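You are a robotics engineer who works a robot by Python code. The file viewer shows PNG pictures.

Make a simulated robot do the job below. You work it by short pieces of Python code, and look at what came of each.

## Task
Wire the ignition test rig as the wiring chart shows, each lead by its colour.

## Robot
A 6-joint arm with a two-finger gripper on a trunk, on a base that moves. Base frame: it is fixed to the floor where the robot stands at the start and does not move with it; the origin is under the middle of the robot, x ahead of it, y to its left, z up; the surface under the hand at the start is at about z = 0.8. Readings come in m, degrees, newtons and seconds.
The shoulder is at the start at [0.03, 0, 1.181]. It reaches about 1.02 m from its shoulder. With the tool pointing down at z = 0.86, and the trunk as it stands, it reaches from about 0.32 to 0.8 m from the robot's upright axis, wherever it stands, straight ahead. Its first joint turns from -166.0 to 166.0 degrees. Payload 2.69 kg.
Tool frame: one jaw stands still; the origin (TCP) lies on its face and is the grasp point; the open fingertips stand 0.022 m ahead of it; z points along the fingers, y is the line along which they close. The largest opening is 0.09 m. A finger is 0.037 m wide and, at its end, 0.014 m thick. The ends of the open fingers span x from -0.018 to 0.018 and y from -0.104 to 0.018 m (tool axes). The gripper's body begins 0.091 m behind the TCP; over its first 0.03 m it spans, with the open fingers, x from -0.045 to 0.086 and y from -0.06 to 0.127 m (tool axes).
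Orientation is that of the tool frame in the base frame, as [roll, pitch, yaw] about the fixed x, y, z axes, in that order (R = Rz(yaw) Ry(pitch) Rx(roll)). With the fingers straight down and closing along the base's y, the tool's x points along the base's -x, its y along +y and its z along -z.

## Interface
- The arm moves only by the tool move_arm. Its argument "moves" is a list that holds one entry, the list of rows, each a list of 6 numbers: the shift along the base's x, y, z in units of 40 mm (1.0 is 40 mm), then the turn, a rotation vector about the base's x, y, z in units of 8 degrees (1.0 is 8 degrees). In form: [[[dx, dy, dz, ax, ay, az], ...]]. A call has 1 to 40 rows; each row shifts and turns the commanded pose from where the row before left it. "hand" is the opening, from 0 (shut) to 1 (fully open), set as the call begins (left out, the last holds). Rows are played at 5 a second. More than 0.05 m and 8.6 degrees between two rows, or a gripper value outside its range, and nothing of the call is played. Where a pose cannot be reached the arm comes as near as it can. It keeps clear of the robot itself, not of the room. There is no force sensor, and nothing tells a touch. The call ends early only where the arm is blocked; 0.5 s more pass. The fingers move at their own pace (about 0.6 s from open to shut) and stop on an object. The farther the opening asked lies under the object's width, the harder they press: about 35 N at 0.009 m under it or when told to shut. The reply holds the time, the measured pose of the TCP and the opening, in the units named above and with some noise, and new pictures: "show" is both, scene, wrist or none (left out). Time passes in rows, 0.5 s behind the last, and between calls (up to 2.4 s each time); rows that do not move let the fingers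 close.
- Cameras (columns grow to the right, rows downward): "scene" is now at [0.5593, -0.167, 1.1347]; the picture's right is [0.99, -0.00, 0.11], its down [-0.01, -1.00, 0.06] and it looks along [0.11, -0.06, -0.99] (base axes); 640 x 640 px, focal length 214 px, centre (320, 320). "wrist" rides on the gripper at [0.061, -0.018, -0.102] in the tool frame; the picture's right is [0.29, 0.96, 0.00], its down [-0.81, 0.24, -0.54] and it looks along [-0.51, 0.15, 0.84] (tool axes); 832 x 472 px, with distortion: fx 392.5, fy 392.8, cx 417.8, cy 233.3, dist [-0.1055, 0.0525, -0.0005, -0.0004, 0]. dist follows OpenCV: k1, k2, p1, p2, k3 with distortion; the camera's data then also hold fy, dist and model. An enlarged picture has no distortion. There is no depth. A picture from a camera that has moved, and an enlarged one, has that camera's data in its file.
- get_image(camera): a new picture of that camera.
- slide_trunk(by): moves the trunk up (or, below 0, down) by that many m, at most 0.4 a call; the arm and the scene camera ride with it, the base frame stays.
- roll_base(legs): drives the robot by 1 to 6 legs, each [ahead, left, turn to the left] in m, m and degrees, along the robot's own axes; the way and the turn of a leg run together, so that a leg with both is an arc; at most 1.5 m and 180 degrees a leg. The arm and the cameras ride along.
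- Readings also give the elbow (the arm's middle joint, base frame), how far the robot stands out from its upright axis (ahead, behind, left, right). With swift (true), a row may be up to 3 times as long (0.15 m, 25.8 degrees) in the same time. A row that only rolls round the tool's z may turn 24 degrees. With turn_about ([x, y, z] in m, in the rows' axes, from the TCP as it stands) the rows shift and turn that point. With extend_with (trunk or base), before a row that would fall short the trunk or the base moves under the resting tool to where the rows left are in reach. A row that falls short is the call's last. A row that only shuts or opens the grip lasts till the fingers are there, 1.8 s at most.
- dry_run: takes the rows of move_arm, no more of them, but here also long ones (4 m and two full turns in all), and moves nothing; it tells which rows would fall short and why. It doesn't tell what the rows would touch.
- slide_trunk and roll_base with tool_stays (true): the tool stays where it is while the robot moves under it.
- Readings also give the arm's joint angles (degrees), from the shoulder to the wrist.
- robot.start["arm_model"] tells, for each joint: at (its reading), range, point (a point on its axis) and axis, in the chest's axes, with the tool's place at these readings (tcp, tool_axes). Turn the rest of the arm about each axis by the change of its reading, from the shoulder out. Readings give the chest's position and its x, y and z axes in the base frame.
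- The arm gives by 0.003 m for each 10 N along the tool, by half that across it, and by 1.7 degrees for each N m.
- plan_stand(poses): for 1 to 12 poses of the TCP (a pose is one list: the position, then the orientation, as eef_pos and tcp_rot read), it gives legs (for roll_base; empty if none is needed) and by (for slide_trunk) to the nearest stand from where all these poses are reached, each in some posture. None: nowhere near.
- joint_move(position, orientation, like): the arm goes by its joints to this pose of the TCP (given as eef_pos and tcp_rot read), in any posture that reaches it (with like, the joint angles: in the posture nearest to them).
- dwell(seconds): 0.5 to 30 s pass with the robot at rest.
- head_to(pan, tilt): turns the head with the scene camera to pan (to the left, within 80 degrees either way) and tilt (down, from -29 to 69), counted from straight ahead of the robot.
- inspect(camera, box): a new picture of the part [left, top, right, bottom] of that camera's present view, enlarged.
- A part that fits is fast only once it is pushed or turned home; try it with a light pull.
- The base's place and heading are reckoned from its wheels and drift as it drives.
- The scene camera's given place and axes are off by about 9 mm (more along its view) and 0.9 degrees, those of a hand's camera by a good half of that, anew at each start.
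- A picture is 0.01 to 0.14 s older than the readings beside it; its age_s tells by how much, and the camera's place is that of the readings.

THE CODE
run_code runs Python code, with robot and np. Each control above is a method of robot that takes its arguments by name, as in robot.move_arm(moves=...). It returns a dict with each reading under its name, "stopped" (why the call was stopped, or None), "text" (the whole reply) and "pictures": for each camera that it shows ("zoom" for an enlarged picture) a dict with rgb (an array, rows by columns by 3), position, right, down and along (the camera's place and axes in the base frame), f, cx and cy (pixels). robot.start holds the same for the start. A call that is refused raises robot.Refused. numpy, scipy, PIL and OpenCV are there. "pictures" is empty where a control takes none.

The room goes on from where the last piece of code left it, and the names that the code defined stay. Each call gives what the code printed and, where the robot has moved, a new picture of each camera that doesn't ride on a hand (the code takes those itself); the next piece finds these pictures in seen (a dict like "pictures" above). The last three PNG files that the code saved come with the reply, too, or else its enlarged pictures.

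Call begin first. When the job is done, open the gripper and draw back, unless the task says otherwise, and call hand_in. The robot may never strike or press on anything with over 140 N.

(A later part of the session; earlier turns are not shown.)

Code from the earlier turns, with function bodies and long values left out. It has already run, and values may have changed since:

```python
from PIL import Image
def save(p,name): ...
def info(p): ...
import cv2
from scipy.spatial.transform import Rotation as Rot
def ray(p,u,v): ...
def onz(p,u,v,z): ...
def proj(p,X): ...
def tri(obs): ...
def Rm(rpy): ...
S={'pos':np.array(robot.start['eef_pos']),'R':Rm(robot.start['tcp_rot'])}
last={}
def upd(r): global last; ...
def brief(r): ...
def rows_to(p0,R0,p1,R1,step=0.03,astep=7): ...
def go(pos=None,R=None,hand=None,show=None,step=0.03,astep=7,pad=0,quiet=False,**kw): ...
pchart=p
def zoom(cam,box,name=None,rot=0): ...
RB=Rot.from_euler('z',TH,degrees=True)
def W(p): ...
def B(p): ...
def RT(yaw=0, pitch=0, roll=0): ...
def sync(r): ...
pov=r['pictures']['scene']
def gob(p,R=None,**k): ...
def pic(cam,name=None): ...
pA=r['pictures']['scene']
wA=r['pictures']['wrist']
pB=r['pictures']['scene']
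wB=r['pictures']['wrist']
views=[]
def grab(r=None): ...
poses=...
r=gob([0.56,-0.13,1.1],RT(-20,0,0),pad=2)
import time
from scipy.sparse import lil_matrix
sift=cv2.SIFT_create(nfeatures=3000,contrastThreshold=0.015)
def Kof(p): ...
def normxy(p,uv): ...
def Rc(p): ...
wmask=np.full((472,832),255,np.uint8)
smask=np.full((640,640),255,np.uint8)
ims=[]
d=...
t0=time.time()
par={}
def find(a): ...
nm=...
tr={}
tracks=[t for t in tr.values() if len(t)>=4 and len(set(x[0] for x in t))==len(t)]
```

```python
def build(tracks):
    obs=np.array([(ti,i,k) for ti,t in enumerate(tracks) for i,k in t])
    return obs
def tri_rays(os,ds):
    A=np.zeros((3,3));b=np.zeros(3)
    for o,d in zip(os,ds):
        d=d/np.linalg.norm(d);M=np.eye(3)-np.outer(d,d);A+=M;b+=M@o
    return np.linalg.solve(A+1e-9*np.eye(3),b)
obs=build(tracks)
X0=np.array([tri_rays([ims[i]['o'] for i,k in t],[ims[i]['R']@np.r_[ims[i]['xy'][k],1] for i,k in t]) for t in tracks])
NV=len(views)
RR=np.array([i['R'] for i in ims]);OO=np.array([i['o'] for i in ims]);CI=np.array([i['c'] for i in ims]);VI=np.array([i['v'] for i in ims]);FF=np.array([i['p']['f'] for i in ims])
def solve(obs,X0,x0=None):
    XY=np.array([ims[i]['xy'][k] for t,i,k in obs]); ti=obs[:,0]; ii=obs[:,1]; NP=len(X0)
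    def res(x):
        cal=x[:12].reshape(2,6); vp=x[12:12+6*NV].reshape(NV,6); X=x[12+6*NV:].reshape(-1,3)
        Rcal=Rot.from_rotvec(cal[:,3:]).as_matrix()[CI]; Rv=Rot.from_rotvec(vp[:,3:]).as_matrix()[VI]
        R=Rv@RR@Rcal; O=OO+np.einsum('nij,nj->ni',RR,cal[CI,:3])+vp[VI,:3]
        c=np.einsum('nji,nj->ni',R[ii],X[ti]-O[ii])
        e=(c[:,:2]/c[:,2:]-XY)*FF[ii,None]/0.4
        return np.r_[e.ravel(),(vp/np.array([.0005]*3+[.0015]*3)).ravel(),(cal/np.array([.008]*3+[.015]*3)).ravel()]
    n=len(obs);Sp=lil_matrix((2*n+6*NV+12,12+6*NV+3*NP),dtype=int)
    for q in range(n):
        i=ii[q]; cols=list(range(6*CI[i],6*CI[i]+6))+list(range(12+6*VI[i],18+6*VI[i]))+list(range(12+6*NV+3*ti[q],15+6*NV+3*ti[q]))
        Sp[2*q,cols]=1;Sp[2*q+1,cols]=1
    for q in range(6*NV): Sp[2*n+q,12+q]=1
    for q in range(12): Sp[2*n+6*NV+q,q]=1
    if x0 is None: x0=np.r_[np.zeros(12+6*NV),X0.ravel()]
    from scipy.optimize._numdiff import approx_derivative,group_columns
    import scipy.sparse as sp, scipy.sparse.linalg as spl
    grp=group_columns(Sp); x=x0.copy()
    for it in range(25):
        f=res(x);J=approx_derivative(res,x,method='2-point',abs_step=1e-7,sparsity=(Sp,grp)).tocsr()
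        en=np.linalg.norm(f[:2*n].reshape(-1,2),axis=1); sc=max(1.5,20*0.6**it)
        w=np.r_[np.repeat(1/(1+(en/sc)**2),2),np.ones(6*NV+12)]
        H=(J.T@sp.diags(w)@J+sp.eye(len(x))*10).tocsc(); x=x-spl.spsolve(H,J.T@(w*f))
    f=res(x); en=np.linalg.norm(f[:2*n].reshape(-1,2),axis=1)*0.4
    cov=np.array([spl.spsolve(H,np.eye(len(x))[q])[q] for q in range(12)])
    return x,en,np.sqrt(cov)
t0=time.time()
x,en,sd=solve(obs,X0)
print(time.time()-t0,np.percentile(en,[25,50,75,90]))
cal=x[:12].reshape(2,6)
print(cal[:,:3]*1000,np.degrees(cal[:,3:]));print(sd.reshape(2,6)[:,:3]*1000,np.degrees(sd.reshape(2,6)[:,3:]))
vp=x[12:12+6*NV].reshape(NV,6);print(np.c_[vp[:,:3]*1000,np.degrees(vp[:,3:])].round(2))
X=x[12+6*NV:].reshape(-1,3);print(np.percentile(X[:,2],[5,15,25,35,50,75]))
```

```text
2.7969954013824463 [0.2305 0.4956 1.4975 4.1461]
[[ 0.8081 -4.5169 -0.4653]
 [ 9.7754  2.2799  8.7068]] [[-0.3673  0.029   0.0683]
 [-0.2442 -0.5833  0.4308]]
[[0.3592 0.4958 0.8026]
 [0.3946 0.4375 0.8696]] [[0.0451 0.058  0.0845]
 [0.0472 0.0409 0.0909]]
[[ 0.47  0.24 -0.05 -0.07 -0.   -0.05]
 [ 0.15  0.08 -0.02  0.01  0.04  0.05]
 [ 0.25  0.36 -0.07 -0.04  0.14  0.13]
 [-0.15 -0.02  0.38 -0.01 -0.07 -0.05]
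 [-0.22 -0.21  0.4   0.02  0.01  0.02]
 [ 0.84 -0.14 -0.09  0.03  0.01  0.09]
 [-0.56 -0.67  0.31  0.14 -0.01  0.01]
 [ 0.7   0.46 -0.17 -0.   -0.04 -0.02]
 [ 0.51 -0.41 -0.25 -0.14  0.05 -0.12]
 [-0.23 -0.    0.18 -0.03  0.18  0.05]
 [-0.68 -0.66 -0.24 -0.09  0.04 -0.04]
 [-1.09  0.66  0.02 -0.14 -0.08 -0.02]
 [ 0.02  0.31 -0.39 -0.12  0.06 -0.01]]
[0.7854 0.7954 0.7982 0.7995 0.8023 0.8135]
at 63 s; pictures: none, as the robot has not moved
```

```python
CAL={'wrist':cal[0].copy(),'scene':cal[1].copy()}
def fix(p,cam=None):
    if p.get('fixed'): return p
    if cam is None: cam='wrist' if p.get('dist') is not None else 'scene'
    c=CAL[cam];R=Rc(p);q=dict(p);q['raw']={k:p[k] for k in('position','right','down','along')}
    q['position']=np.array(p['position'])+R@c[:3];R2=R@Rot.from_rotvec(c[3:]).as_matrix()
    q['right'],q['down'],q['along']=R2.T;q['fixed']=True;q['cam']=cam
    return q
def pic(cam,name=None):
    p=fix(robot.get_image(camera=cam)['pictures'][cam],cam)
    if name: save(p,name)
    return p
def zoom(cam,box,name=None,rot=0):
    r=robot.inspect(camera=cam,box=[int(b) for b in box]); z=fix(r['pictures']['zoom'],cam)
    if name: Image.fromarray(np.rot90(z['rgb'],rot)).save(name)
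    return z
def trib(*obs):
    X,e=tri([(fix(p),u,v) for p,u,v in obs]); return np.round(B(X),4),e
def onzb(p,u,v,z): return np.round(B(onz(fix(p),u,v,z)),4)
print('chart topL',trib((pov,385,198),(pA,255,195),(wA,760,145)))
print('chart topR',trib((pov,398,511),(pchart,266,533)))
print('chart footL',onzb(pB,224,460,0.802),onzb(pov,297,259,0.802),'footR',onzb(pov,302,423,0.802))
print('chart base back L',onzb(pA,314,268,0.802),onzb(pB,316,458,0.802),'R',onzb(pA,321,467,0.802))
print('rig base',trib((pA,341,211),(pB,342,403)),trib((pA,412,211),(pB,413,404)),onzb(pA,337,499,0.812),onzb(pA,410,501,0.812))
print('lamp',trib((pA,373,211),(pB,375,463),(wA,620,222)))
print('nut',trib((pA,395,362),(pB,396,634)))
print('fly front',trib((pA,350,360),(pB,353,612)), 'coil tip',trib((pA,378,556),(wA,163,106)))
print('mag top corners',trib((pA,344,314),(wA,505,140)),trib((pA,343,393),(wA,384,103)))
print('reg top',trib((pA,346,252),(wA,588,168)),'lamp top',trib((pA,346,208),(wA,638,187)))
print('unit top',trib((pA,343,473),(wA,258,65)))
z=zoom('wrist',[90,200,370,340],'a.png',2)
```

```text
chart topL (array([ 0.6317, -0.3276,  1.0623]), [0.0004, 0.0004, 0.0004])
chart topR (array([ 0.6446, -0.7387,  1.0739]), [0.0015, 0.0015])
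chart footL [ 0.4809 -0.3365  0.802 ] [ 0.4813 -0.3355  0.802 ] footR [ 0.4931 -0.7583  0.802 ]
chart base back L [ 0.673  -0.3302  0.802 ] [ 0.6756 -0.3311  0.802 ] R [ 0.6866 -0.7473  0.802 ]
rig base (array([ 0.7298, -0.2136,  0.8057]), [0.0004, 0.0004]) (array([ 0.8761, -0.215 ,  0.806 ]), [0.0007, 0.0007]) [ 0.7193 -0.8059  0.812 ] [ 0.868  -0.8087  0.812 ]
lamp (array([ 0.7719, -0.2676,  0.9101]), [0.0013, 0.0013, 0.001])
nut (array([ 0.7963, -0.4999,  0.9384]), [0.0004, 0.0004])
fly front (array([ 0.7355, -0.5015,  0.9142]), [0.0018, 0.0018]) coil tip (array([ 0.7645, -0.7579,  0.9602]), [0.0008, 0.0008])
mag top corners (array([ 0.7297, -0.4289,  0.8724]), [0.0012, 0.0012]) (array([ 0.729 , -0.5697,  0.8704]), [0.0026, 0.0026])
reg top (array([ 0.7327, -0.3185,  0.8698]), [0.0001, 0.0001]) lamp top (array([ 0.7346, -0.2412,  0.8681]), [0.0021, 0.0021])
unit top (array([ 0.7262, -0.7037,  0.8807]), [0.0009, 0.0009])
at 63 s; pictures: a.png
```

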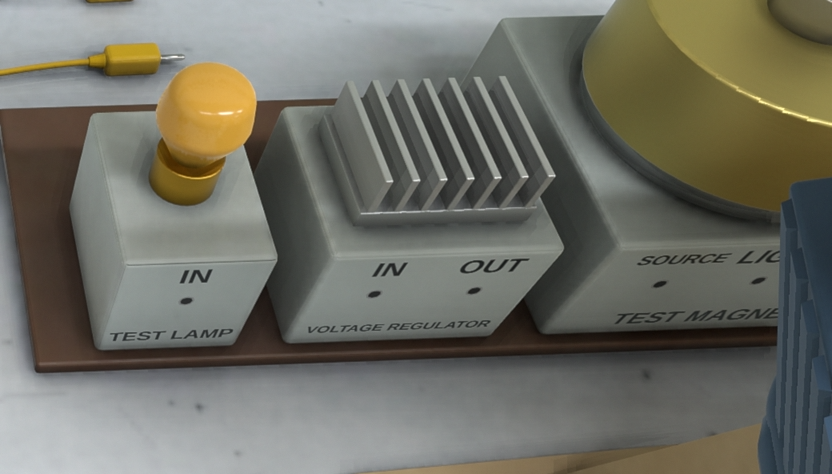

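```python
r=gob([0.58,-0.2,1.25],RT(),quiet=True)
r=gob([0.62,-0.95,1.25],RT(),pad=2)
pC=pic('scene');wC=pic('wrist','w.png')
r=robot.head_to(pan=-25,tilt=25); pC2=fix(r['pictures']['scene']); save(pC2,'a.png'); qC=(np.array(r['eef_pos']),Rm(r['tcp_rot']))
r=robot.head_to(pan=25,tilt=25); pC3=fix(r['pictures']['scene']); save(pC3,'b.png')
r=robot.head_to(pan=0,tilt=0)
```

```text
t 71.1 pos [0.3834, -1.0673, 1.249] rot [180.0, 0.2, 166.3] grip 0.0902 J [39.2, 49.3, 0.0, 35.3, 0.1, 95.1, -38.6] stopped None
  err mm [ 0.4  0.5 -1. ] deg [-0.05 -0.19 -0.3 ]
at 75 s; pictures: scene, w.png, a.png, b.png
```

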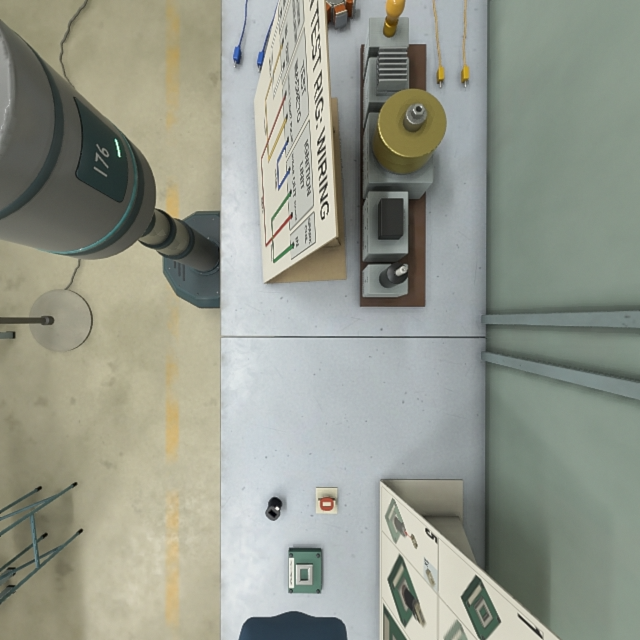

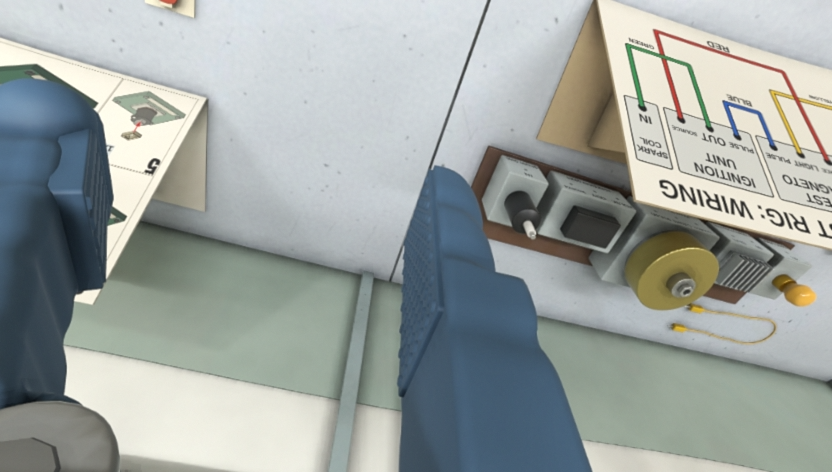

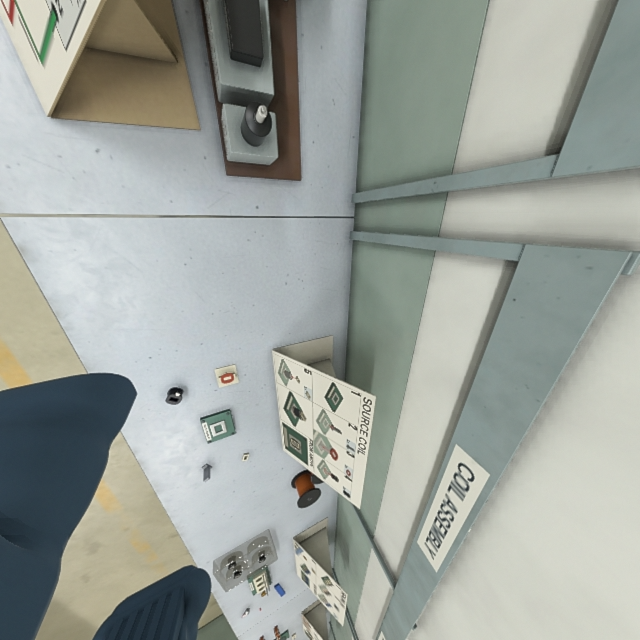

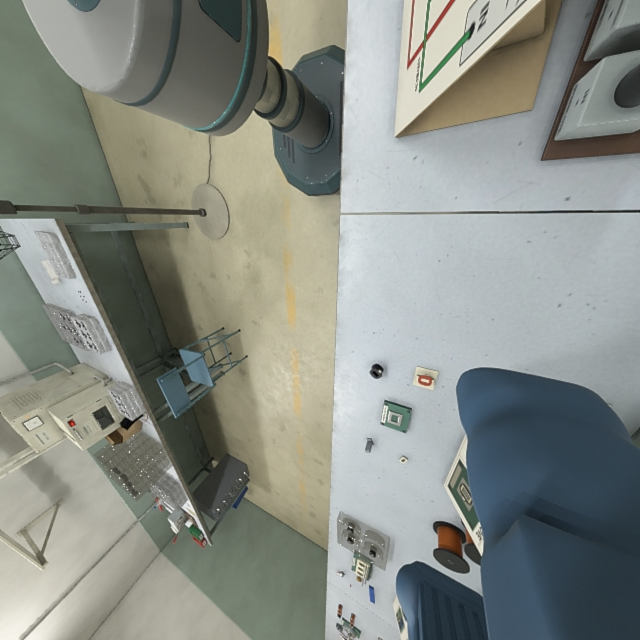

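```python
def tool(r): return np.array(r['eef_pos']),Rm(r['tcp_rot'])
r=go(hand=0.16,pad=3)
Tq=tool(r)
fw=pic('wrist','w.png')
fs=[]
for pan,tilt in [(0,20),(-25,25),(25,25),(-45,35),(-20,10),(20,10)]:
    r=robot.head_to(pan=pan,tilt=tilt); fs.append(fix(r['pictures']['scene']))
    print(pan,tilt,Tq[1].inv().apply(fs[-1]['position']-Tq[0]))
print('wrist',Tq[1].inv().apply(fw['position']-Tq[0]))
Image.fromarray(np.vstack([np.hstack([f['rgb'] for f in fs[:3]]),np.hstack([f['rgb'] for f in fs[3:]])])).save('a.png')
r=robot.head_to(pan=0,tilt=0)
```

```text
t 76.8 pos [0.3824, -1.0686, 1.248] rot [179.9, 0.0, 166.3] grip 0.0142 J [39.2, 49.7, 0.0, 34.5, 0.1, 95.7, -38.7] stopped None
  err mm [-0.6 -0.8 -2. ] deg [ 0.1  -0.02 -0.3 ]
0 20 [-0.0107  0.073  -0.0515]
-25 25 [-0.0564  0.0633 -0.0678]
25 25 [ 0.037   0.0633 -0.0597]
-45 35 [-0.0817  0.0446 -0.097 ]
-20 10 [-0.049   0.0924 -0.0606]
20 10 [ 0.0289  0.0928 -0.054 ]
wrist [ 0.0638 -0.019  -0.1015]
at 87 s; pictures: scene, w.png, a.png
```

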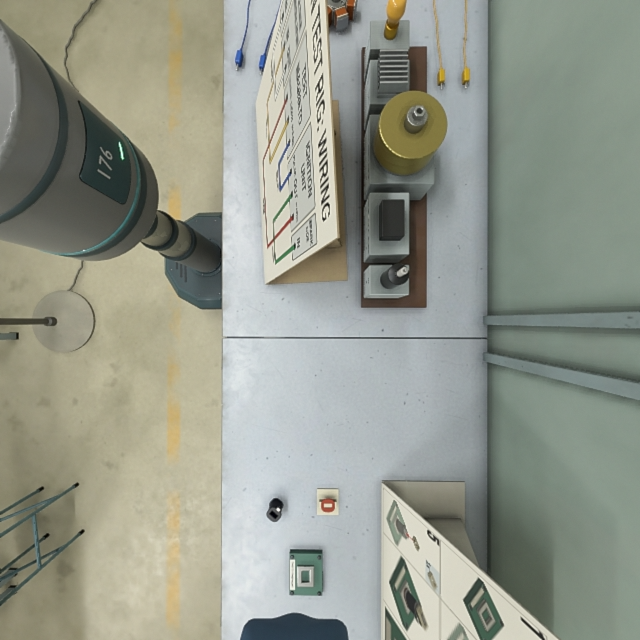

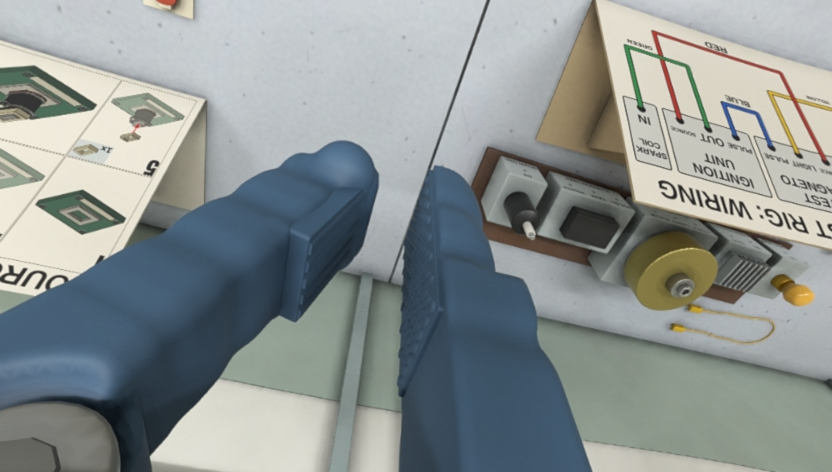

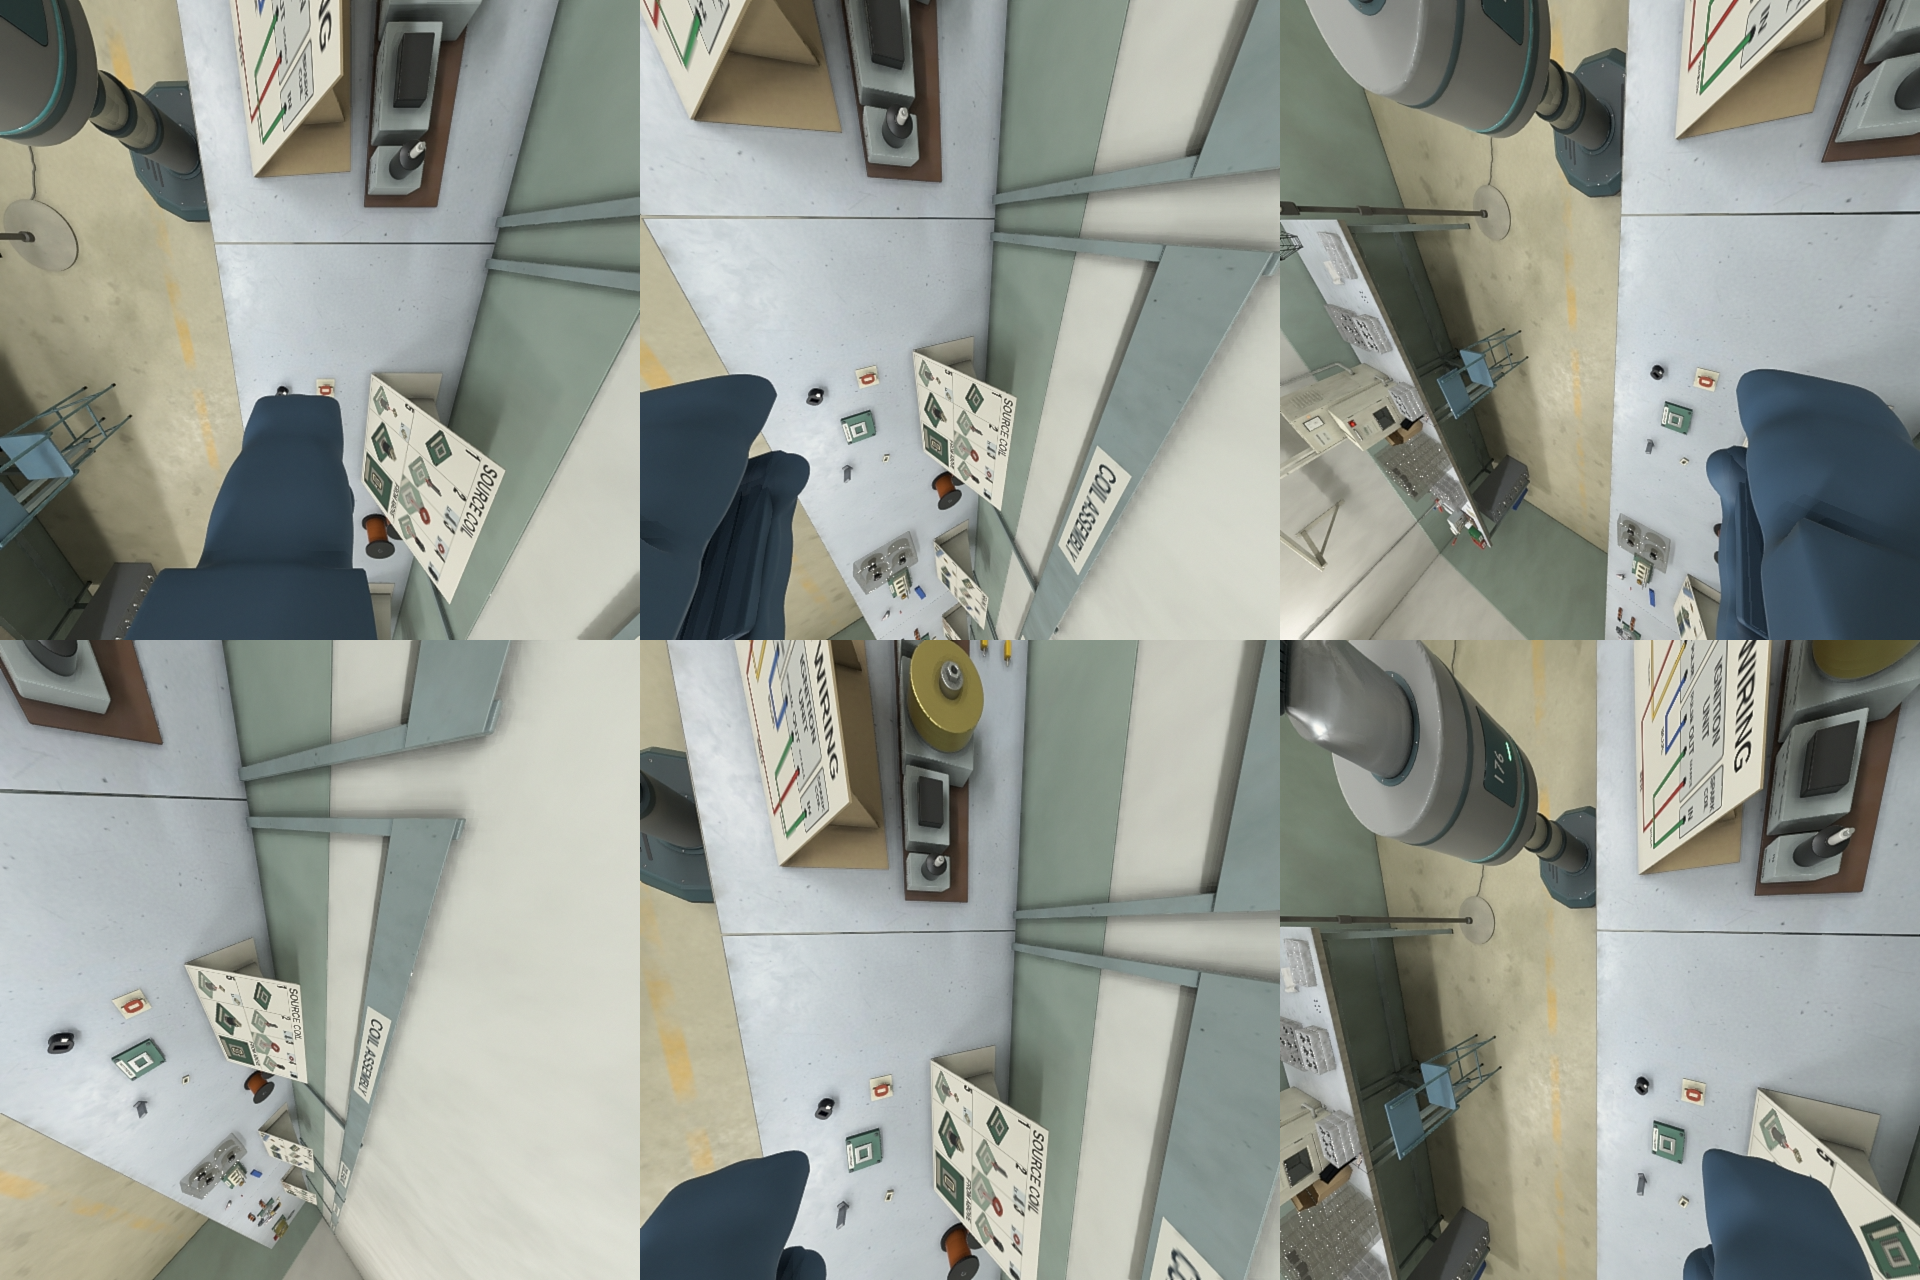

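```python
def totool(p,T):
    q=dict(p);Ri=T[1].inv();q['position']=Ri.apply(p['position']-T[0])
    for k in('right','down','along'): q[k]=Ri.apply(p[k])
    return q
def onplane(p,u,v,ax,val):
    o,d=ray(p,u,v); return o+d*(val-o[ax])/d[ax]
ft=totool(fw,Tq)
for uv in [(435,167),(440,310),(402,395),(404,250),(420,200)]: print(uv,onplane(ft,*uv,1,0))
for uv in [(362,190),(378,175),(310,236),(297,321),(358,255),(345,141)]: print('mov',uv,onplane(ft,*uv,1,-0.0142))
st=totool(fs[0],Tq)
for uv in [(254,398),(338,398),(243,445),(343,445),(213,505),(352,505),(200,565),(352,565),(163,570),(366,570),(130,638),(376,638)]: print(uv,onplane(st,*uv,1,0.005),onplane(st,*uv,1,0.018))
z=zoom('wrist',[230,110,560,420],'a.png')
```

```text
(435, 167) [0.0195 0.     0.0103]
(440, 310) [ 0.0154  0.     -0.0477]
(402, 395) [-0.0112  0.     -0.0484]
(404, 250) [-0.016   0.      0.0144]
(420, 200) [0.0039 0.     0.017 ]
mov (362, 190) [ 0.4357 -0.0142 -0.8135]
mov (378, 175) [-0.0221 -0.0142  0.0835]
mov (310, 236) [ 0.091  -0.0142 -0.1393]
mov (297, 321) [ 0.1074 -0.0142 -0.1411]
mov (358, 255) [-0.0551 -0.0142  0.0573]
mov (345, 141) [ 0.0868 -0.0142 -0.16  ]
(254, 398) [0.0213 0.005  0.0294] [0.0152 0.018  0.0139]
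(338, 398) [-0.0177  0.005   0.0292] [-0.0164  0.018   0.0138]
(243, 445) [0.018  0.005  0.0049] [ 0.0125  0.018  -0.0059]
(343, 445) [-0.0177  0.005   0.0048] [-0.0164  0.018  -0.0059]
(213, 505) [ 0.0198  0.005  -0.0137] [ 0.014  0.018 -0.021]
(352, 505) [-0.0185  0.005  -0.0136] [-0.017   0.018  -0.0209]
(200, 565) [ 0.0172  0.005  -0.0254] [ 0.0118  0.018  -0.0304]
(352, 565) [-0.017   0.005  -0.0253] [-0.0158  0.018  -0.0303]
(163, 570) [ 0.025   0.005  -0.0262] [ 0.0182  0.018  -0.0311]
(366, 570) [-0.02   0.005 -0.026] [-0.0182  0.018  -0.0309]
(130, 638) [ 0.025   0.005  -0.0349] [ 0.0182  0.018  -0.0381]
(376, 638) [-0.0201  0.005  -0.0347] [-0.0183  0.018  -0.0379]
at 87 s; pictures: a.png
```

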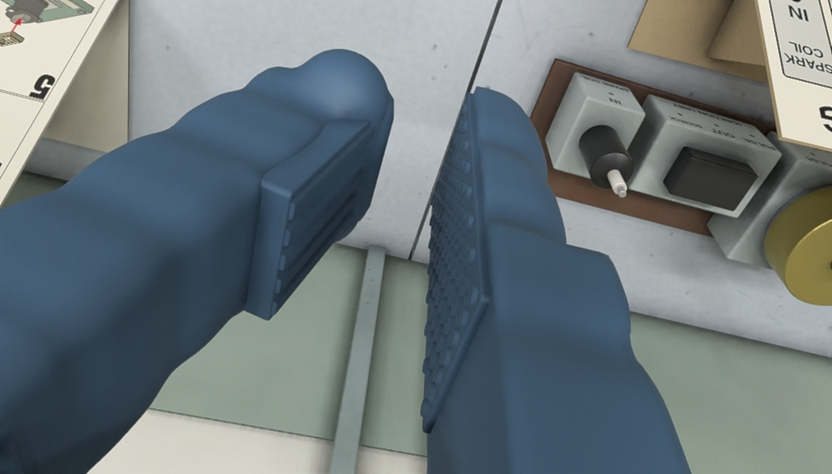

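```python
def frame(x=None,y=None,z=None):
    if x is None: x=np.cross(y,z)
    if y is None: y=np.cross(z,x)
    if z is None: z=np.cross(x,y)
    return RB*Rot.from_matrix(np.stack([x,y,z],1))
Rch=Rot.from_euler('z',1.7,degrees=True)
zc=Rch.apply([-0.5,0,-0.866]); yc=Rch.apply([0.866,0,-0.5])
RCH=frame(y=yc,z=zc)
topc=np.array([0.638,-0.54,1.065])
r=gob([0.64,-0.6,1.25],RT(-45),hand=0.4,quiet=True)
r=gob(topc-zc*0.13,RCH,pad=2)
s1=pic('scene');w1=pic('wrist','w.png')
for P in [[0.632,-0.328,1.065],[0.645,-0.747,1.065],topc]: print(proj(s1,W(P)),proj(w1,W(P)))
```

```text
t 91.8 pos [0.5524, -0.6867, 1.1811] rot [-152.1, -0.4, 81.0] grip 0.0362 J [2.4, 55.9, 0.0, 37.3, -3.1, 114.3, 82.9] stopped None
  err mm [-6.7 -0.4  3.5] deg [ 0.02 -2.14  2.69]
[ 54.9874 440.5577] [  793.5278 -1011.9621]
[550.161  456.4427] [342.6761 339.3125]
[306.7566 449.0412] [421.1432 112.7144]
at 92 s; pictures: scene, w.png
```

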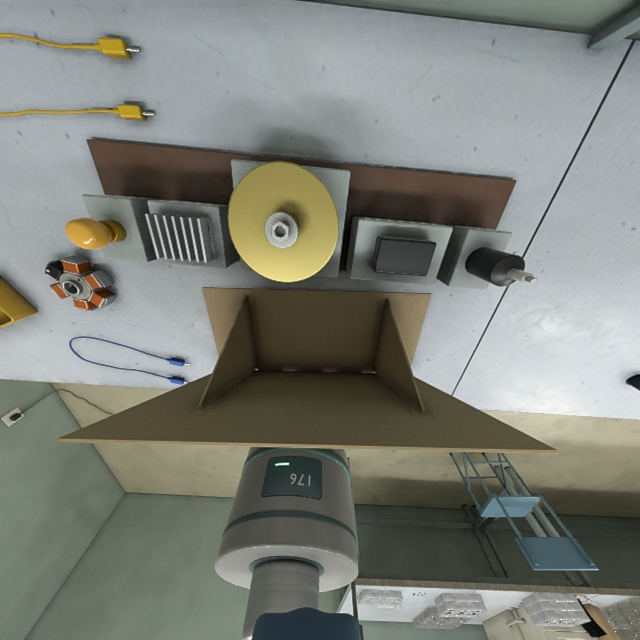

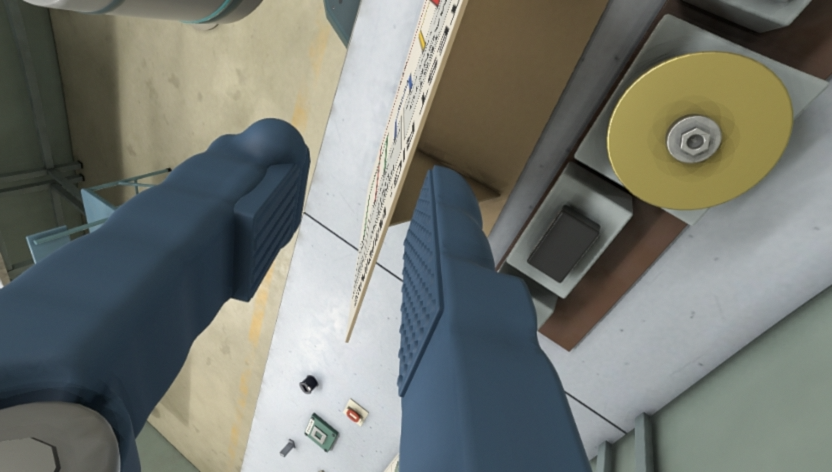

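```python
print(last['text'])
r=robot.slide_trunk(by=0.2,tool_stays=True); print(r['text']); sync(r)
```

```text
t: 91.8
eef_pos: [0.5524, -0.6867, 1.1811]
tcp_rot: [-152.1, -0.4, 81.0]
grip_width: 0.0362
joint angles: [2.4, 55.9, 0.0, 37.3, -3.1, 114.3, 82.9]
elbow: [0.2941, -0.6022, 1.3743]
out of reach, approached as far as the arm can: row 8 (row 8: joint 5 at its end (1 is at the shoulder); short by 0.008 m and 4.0 degrees)
joints allow a turn about the tool's z of: [90.0, -140.0]
trunk travel left (down, up): [-0.25, 0.29]
robot x, y, heading: [-0.0802, -0.4971, -13.1]
stands out: [0.84, 0.27, 0.27, 0.27]
chest position: [-0.0758, -0.5023, 1.1805]
chest axes: [[0.9739, -0.2271, -0.0039], [0.2271, 0.9739, 0.0001], [0.0038, -0.001, 1.0]]
head pan, tilt: [0.1, 0.1]
t: 95.2
eef_pos: [0.5528, -0.6879, 1.177]
tcp_rot: [-152.1, -0.4, 81.0]
grip_width: 0.0362
joint angles: [2.5, 63.7, 0.0, 52.7, -2.8, 91.2, 83.9]
elbow: [0.3173, -0.6116, 1.5226]
trunk travel left (down, up): [-0.45, 0.09]
robot x, y, heading: [-0.0802, -0.4971, -13.1]
stands out: [0.841, 0.27, 0.27, 0.27]
chest position: [-0.0739, -0.5024, 1.3777]
chest axes: [[0.9739, -0.2271, -0.0043], [0.2271, 0.9739, 0.0002], [0.0042, -0.0012, 1.0]]
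head pan, tilt: [0.1, 0.1]
at 95 s; pictures: scene
```

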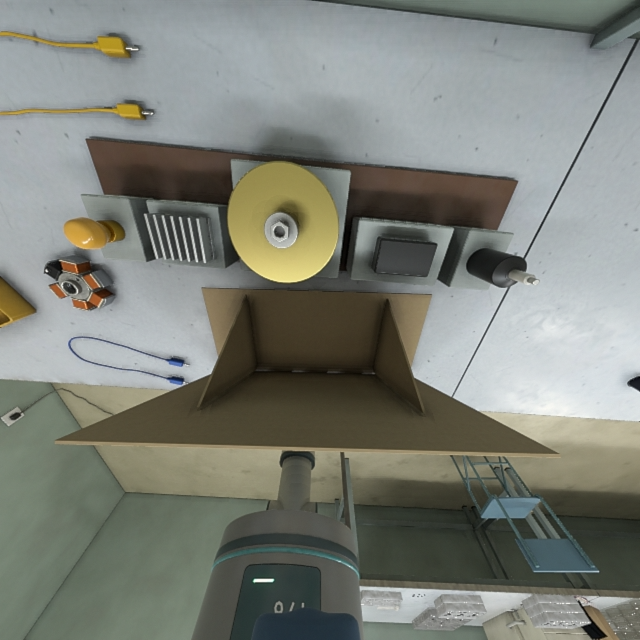

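```python
def go(pos=None,R=None,hand=None,show=None,step=0.03,astep=7,pad=0,quiet=False,**kw):
    p1=S['pos'].copy() if pos is None else np.array(pos,float)
    R1=S['R'] if R is None else R
    rows=rows_to(S['pos'],S['R'],p1,R1,step,astep)+[[0]*6]*pad
    r=None
    for i in range(0,len(rows),40):
        a=dict(moves=[rows[i:i+40]],**kw)
        if hand is not None: a['hand']=hand
        if show and i+40>=len(rows): a['show']=show
        r=robot.move_arm(**a); upd(r)
        if r['stopped'] or 'out of reach' in r['text']:
            print('STOPPED',r['text']); sync(r)
            raise RuntimeError('move stopped')
    S['pos']=p1;S['R']=R1
    if not quiet: report(r)
    return r
def report(r):
    print('t',r['t'],'B',np.round(B(r['eef_pos']),4),'grip',r['grip_width'],'J',r['joint angles'],'err mm',np.round(B(np.array(r['eef_pos'])-S['pos'])*1000,1),'deg',np.round(B((Rm(r['tcp_rot'])*S['R'].inv()).as_rotvec(degrees=True)),2))
def settle(n=2,tol=0.0006,atol=0.35):
    # in free air: cancel the offset between my target and the measured pose
    for i in range(n):
        e=S['pos']-np.array(last['eef_pos']); a=(S['R']*Rm(last['tcp_rot']).inv()).as_rotvec(degrees=True)
        if np.linalg.norm(e)<tol and np.linalg.norm(a)<atol: break
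        if np.linalg.norm(a)<atol: a=a*0
        upd(robot.move_arm(moves=[[list(e/0.04)+list(a/8),[0]*6]]))
    report(last); return last
r=gob(topc-zc*0.07,RCH,pad=2); settle()
s2=pic('scene');w2=pic('wrist','w.png')
for P in [[0.632,-0.328,1.065],[0.645,-0.747,1.065],topc]: print(proj(s2,W(P)),proj(w2,W(P)))
```

```text
t 96.9 B [ 0.6732 -0.5406  1.1272] grip 0.0362 J [2.9, 65.2, 0.0, 58.7, -1.8, 85.8, 86.4] err mm [ 0.2 -1.6  1.6] deg [ 0.21 -0.2  -0.2 ]
t 98.2 B [ 0.6716 -0.5404  1.1258] grip 0.0362 J [2.8, 65.2, 0.0, 59.0, -1.8, 85.5, 86.4] err mm [-1.4 -1.4  0.2] deg [ 0.21 -0.2  -0.2 ]
[-55.9636 512.3516] [ 1914.0039 -4797.9476]
[683.7948 519.977 ] [338.8301 411.0591]
[305.9373 516.4935] [417.9393 157.123 ]
at 98 s; pictures: scene, w.png
```

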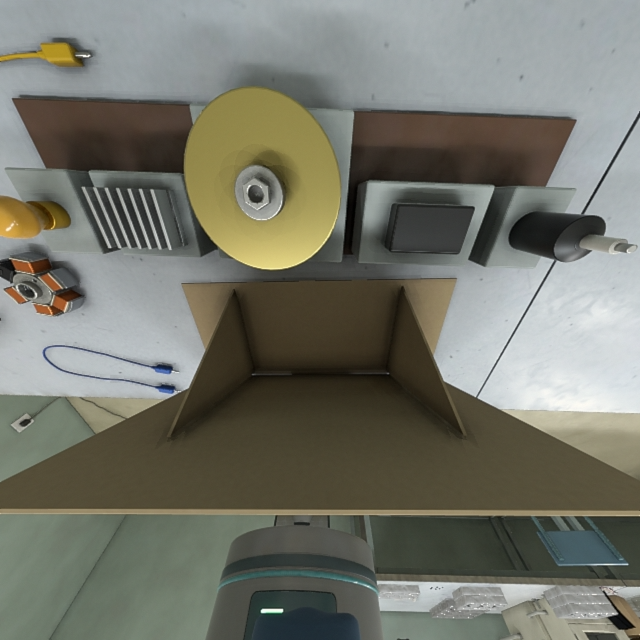

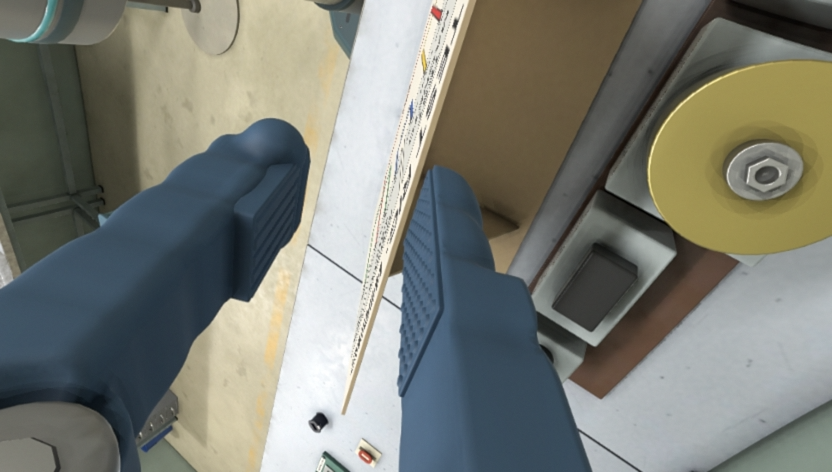

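```python
def plane_of(p,a,b):
    o,d1=ray(p,*a);_,d2=ray(p,*b);n=np.cross(d1,d2);n/=np.linalg.norm(n);return n,n@o
T=tool(last)
st=totool(s2,T);wt=totool(w2,T)
print(s2['rgb'][505:520,320].sum(1),s2['rgb'][503:518,20].sum(1),s2['rgb'][505:520,620].sum(1))
print(w2['rgb'][10,458:480].sum(1),w2['rgb'][400,340:356].sum(1))
n1,d1=plane_of(st,(20,509),(620,511)); n2,d2=plane_of(wt,(472,10.5),(350.5,400.5))
for xx in(-0.2,0,0.2):
    print(np.linalg.solve(np.array([n1,n2,[1,0,0]]),[d1,d2,xx]))
print(trib((s1,60,438),(pA,256,195),(wA,760,145)),trib((s1,557,449),(w2,345,414),(w1,348,342),(wC,636,202)))
print('foot',onzb(pC,263,282,0.802),onzb(pC,347,279,0.802))
print('free', onzb(pC,274,508,0.81),onzb(pC,326,487,0.8),onzb(pC,381,480,0.8),onzb(pC,300,337,0.8),onzb(pC,221,337,0.8),onzb(pC,485,356,0.8))
```

```text
[199 200 196 192 271 407 398 389 402 445 247 209 228 234 250] [218 220 221 221 211 250 389 401 387 395 454 373 367 369 372] [233 232 232 230 229 285 420 419 406 427 506 230 130 148 153]
[729 734 669 426 686 736 716 628 477 441 450 447 445 450 422 305 247 251
 252 260 263 265] [716 719 717 734 711 586 469 449 463 560 694 712 705 703 701 696]
[-0.2     0.0079  0.0669]
[0.     0.0047 0.0696]
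[0.2    0.0015 0.0723]
(array([ 0.6318, -0.3282,  1.0623]), [0.0008, 0.001, 0.0006]) (array([ 0.651 , -0.7483,  1.0635]), [0.0025, 0.0013, 0.0013, 0.001])
foot [ 0.4942 -0.7505  0.802 ] [ 0.6896 -0.7462  0.802 ]
free [ 0.5148 -1.2723  0.81  ] [ 0.6353 -1.2321  0.8   ] [ 0.764  -1.2162  0.8   ] [ 0.5786 -0.8797  0.8   ] [ 0.3932 -0.8776  0.8   ] [ 1.0075 -0.9285  0.8   ]
at 98 s; pictures: none, as the robot has not moved
```

```python
Rch=Rot.from_euler('z',2.3,degrees=True)
zc=Rch.apply([-0.5,0,-0.866]); yc=Rch.apply([0.866,0,-0.5])
RCH=frame(y=yc,z=zc)
edge=np.array([0.6408,-0.538,1.0632])
r=gob(edge-zc*0.04+yc*0.005,RCH,pad=1,hand=0.3); settle()
r=gob(edge+zc*0.02+yc*0.005,RCH,pad=2,step=0.012)
w3=pic('wrist','w.png')
```

```text
t 99.2 B [ 0.6643 -0.538   1.0938] grip 0.0269 J [2.6, 66.8, 0.0, 60.7, -1.9, 82.1, 86.3] err mm [-0.8 -1.  -1.5] deg [ 0.4   0.01 -0.2 ]
t 100.2 B [ 0.6634 -0.5376  1.0972] grip 0.0269 J [2.4, 66.5, 0.0, 61.1, -2.2, 82.1, 86.8] err mm [-1.7 -0.6  1.9] deg [ 0.  -0.  -0.2]
t 101.7 B [ 0.6318 -0.5383  1.0424] grip 0.0269 J [2.6, 67.7, 0.0, 68.4, -2.4, 73.5, 86.9] err mm [-3.4 -0.1 -1. ] deg [ 0.  -0.  -0.2]
at 102 s; pictures: scene, w.png
```

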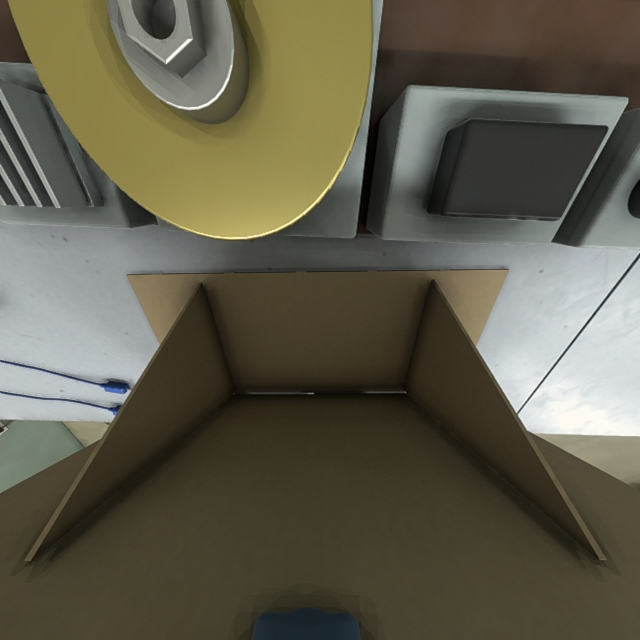

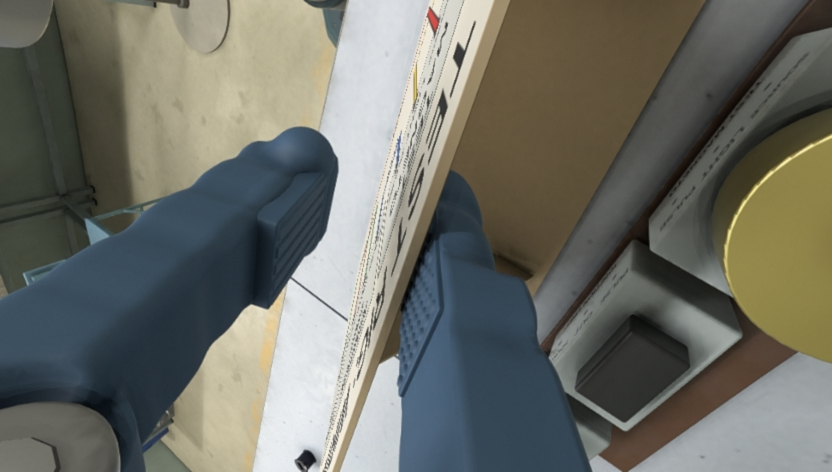

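```python
r=gob(edge+zc*0.02+yc*0.0035,RCH,pad=1)
r=go(hand=0.0,pad=4)
grip_chart=(B(r['eef_pos']),Rm(r['tcp_rot']))
sa=pic('scene')
r=go(S['pos']+[0,0,0.006],pad=3)
sb=pic('scene');w3=pic('wrist','w.png')
Image.fromarray(np.hstack([sa['rgb'],sb['rgb']])).save('a.png')
```

```text
t 102.2 B [ 0.6314 -0.5382  1.0441] grip 0.0269 J [2.5, 67.5, 0.0, 68.7, -2.4, 73.4, 87.0] err mm [-2.4  0.1 -0. ] deg [ 0.  -0.  -0.2]
t 103.8 B [ 0.6312 -0.5381  1.0442] grip 0.0028 J [2.5, 67.5, 0.0, 68.9, -2.6, 73.4, 86.8] err mm [-2.7  0.2  0.1] deg [-0.2  -0.01  0.1 ]
t 104.8 B [ 0.6331 -0.5384  1.051 ] grip 0.0028 J [2.5, 66.7, 0.0, 69.3, -2.6, 73.5, 86.7] err mm [-0.7 -0.2  0.9] deg [-0.1 -0.1  0.3]
at 105 s; pictures: scene, w.png, a.png
```

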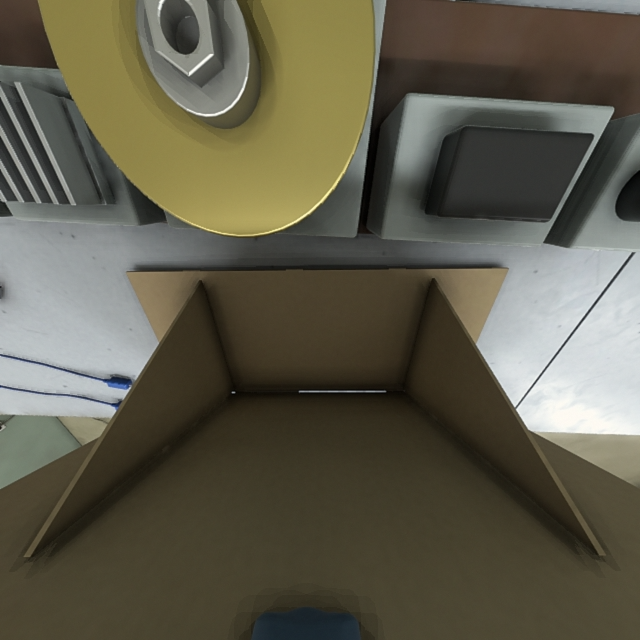

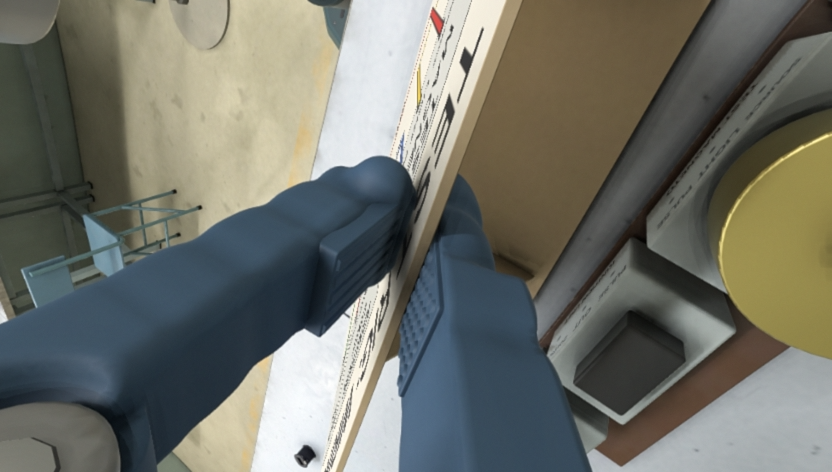

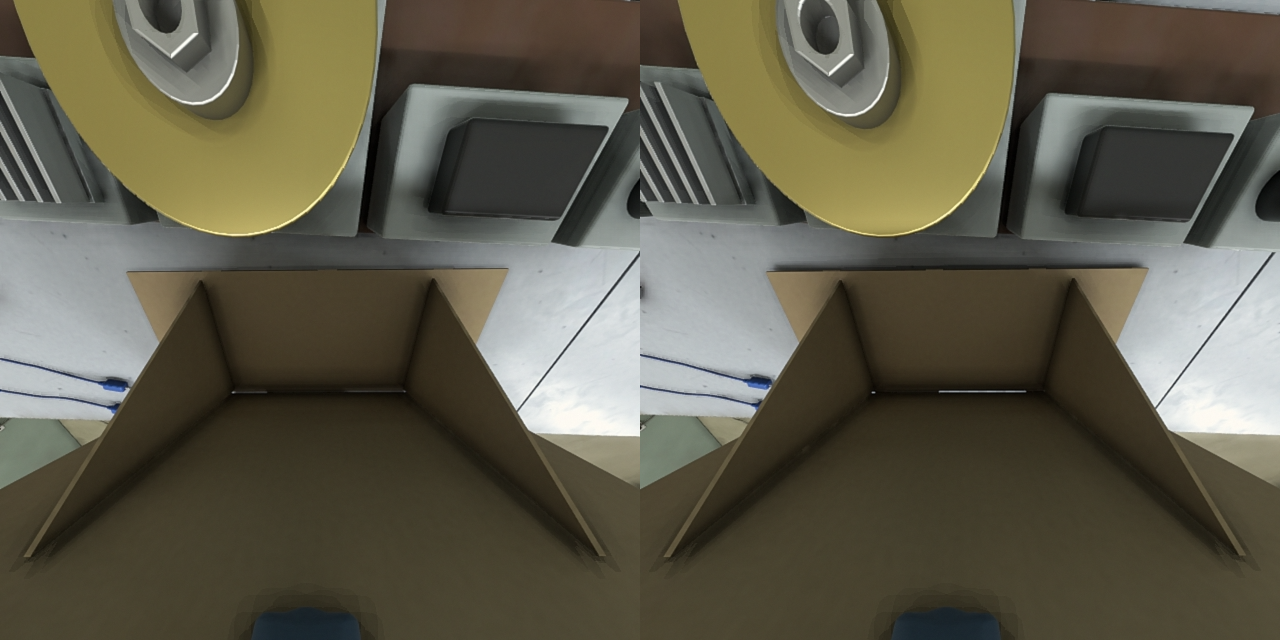

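```python
r=go(S['pos']+[0,0,0.02],pad=3,step=0.008)
sc=pic('scene')
Image.fromarray(np.hstack([sa['rgb'],sc['rgb']])).save('a.png')
Rz=lambda a: Rot.from_euler('z',a,degrees=True)
pA_=B(S['pos'])
# planned way
way=[([pA_[0]-0.03,-0.62,pA_[2]+0.11],RCH),([0.60,-0.8,pA_[2]+0.19],Rz(40)*RCH),([0.66,-1.0,pA_[2]+0.19],Rz(87.7)*RCH),([0.66,-1.0,1.044],Rz(87.7)*RCH)]
rows=[];p_,R_=S['pos'],S['R']
for P,Rr in way:
    rows+=rows_to(p_,R_,W(P),Rr,0.04,8);p_,R_=W(P),Rr
print(robot.dry_run(moves=[rows])['text'])
```

```text
t 106.1 B [ 0.6321 -0.5376  1.071 ] grip 0.0028 J [2.4, 64.6, 0.0, 70.3, -2.6, 74.6, 86.6] err mm [-1.8  0.7  0.9] deg [-0.1 -0.1  0.3]
every row is in reach
at 106 s; pictures: scene, a.png
```

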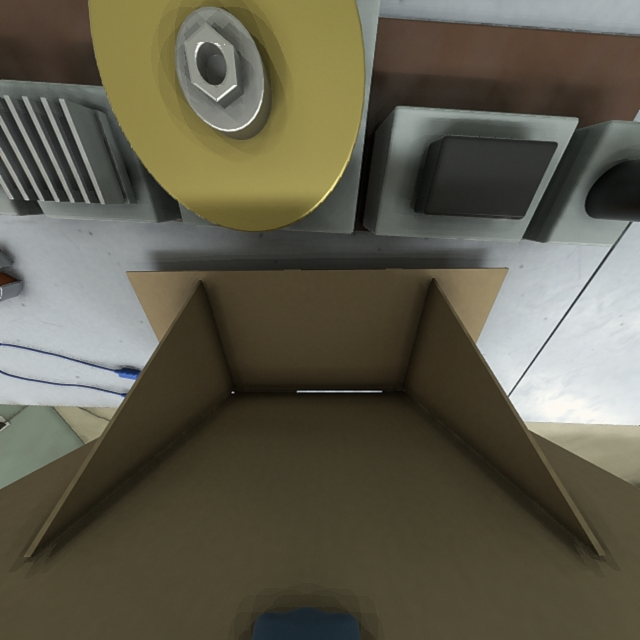

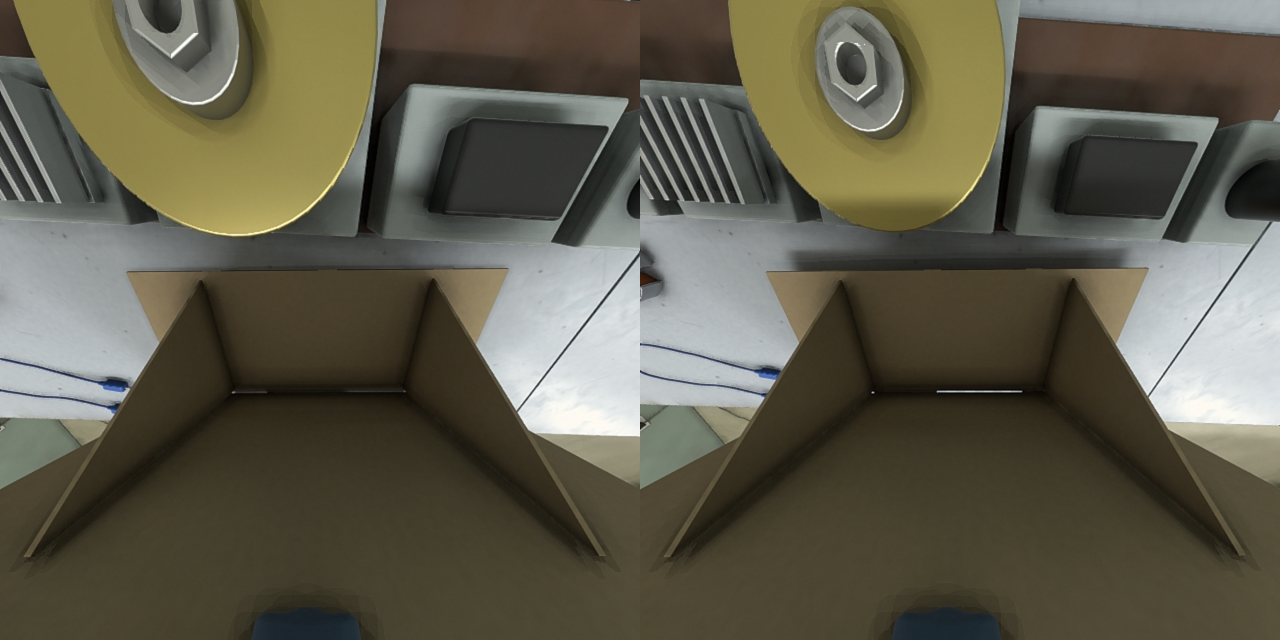

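```python
zc0=1.044
way=[([0.60,-0.56,zc0+0.055],RCH),([0.60,-0.93,zc0+0.055],RCH),([0.60,-0.96,zc0+0.055],Rz(45)*RCH),([0.65,-1.0,zc0+0.055],Rz(87.7)*RCH)]
rows=[];p_,R_=S['pos'],S['R']
for P,Rr in way:
    rows+=rows_to(p_,R_,W(P),Rr,0.04,8);p_,R_=W(P),Rr
d=robot.dry_run(moves=[rows])['text'];print(d)
if 'every row' in d:
    for P,Rr in way[:2]: gob(P,Rr,step=0.015,astep=4)
    s=pic('scene','a.png')
```

```text
every row is in reach
t 107.4 B [ 0.598  -0.5599  1.0986] grip 0.0028 J [4.5, 57.8, 0.0, 80.2, -3.7, 71.4, 85.3] err mm [-2.   0.1 -0.4] deg [-0.1 -0.1  0.3]
t 113.6 B [ 0.5998 -0.9295  1.0983] grip 0.0028 J [33.0, 78.8, 0.0, 34.0, -17.1, 91.9, 58.1] err mm [-0.2  0.5 -0.7] deg [-0.4   0.08  0.2 ]
at 114 s; pictures: scene, a.png
```

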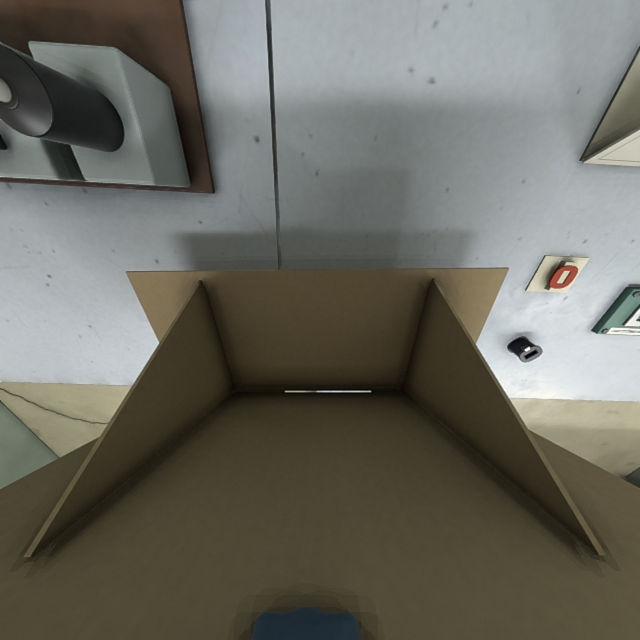

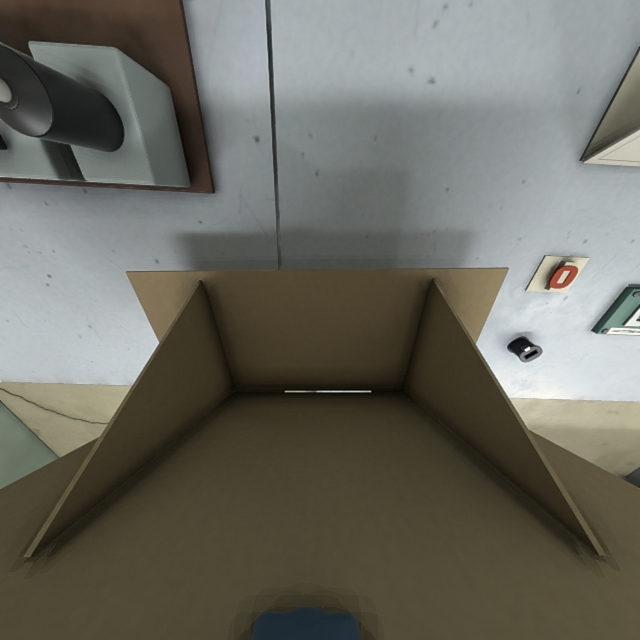

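```python
for P,Rr in way[2:]: gob(P,Rr,step=0.015,astep=3)
gob([0.65,-1.0,zc0+0.015],step=0.01,pad=1)
w=pic('wrist','w.png')
```

```text
t 117.4 B [ 0.5999 -0.9598  1.0985] grip 0.0028 J [31.2, 66.0, 0.0, 61.8, -33.2, 63.1, 30.2] err mm [-0.1  0.2 -0.5] deg [ 0.15 -0.14 -0.1 ]
t 121.6 B [ 0.6509 -0.9989  1.1002] grip 0.0028 J [33.2, 62.9, 0.0, 68.6, -41.7, 38.7, -1.9] err mm [0.9 1.1 1.2] deg [ 0.2 -0.1  0. ]
t 123.0 B [ 0.6499 -1.0001  1.0593] grip 0.0028 J [33.2, 66.8, 0.0, 67.2, -44.0, 36.8, 1.0] err mm [-0.1 -0.1  0.3] deg [ 0.2 -0.1  0. ]
at 123 s; pictures: scene, w.png
```

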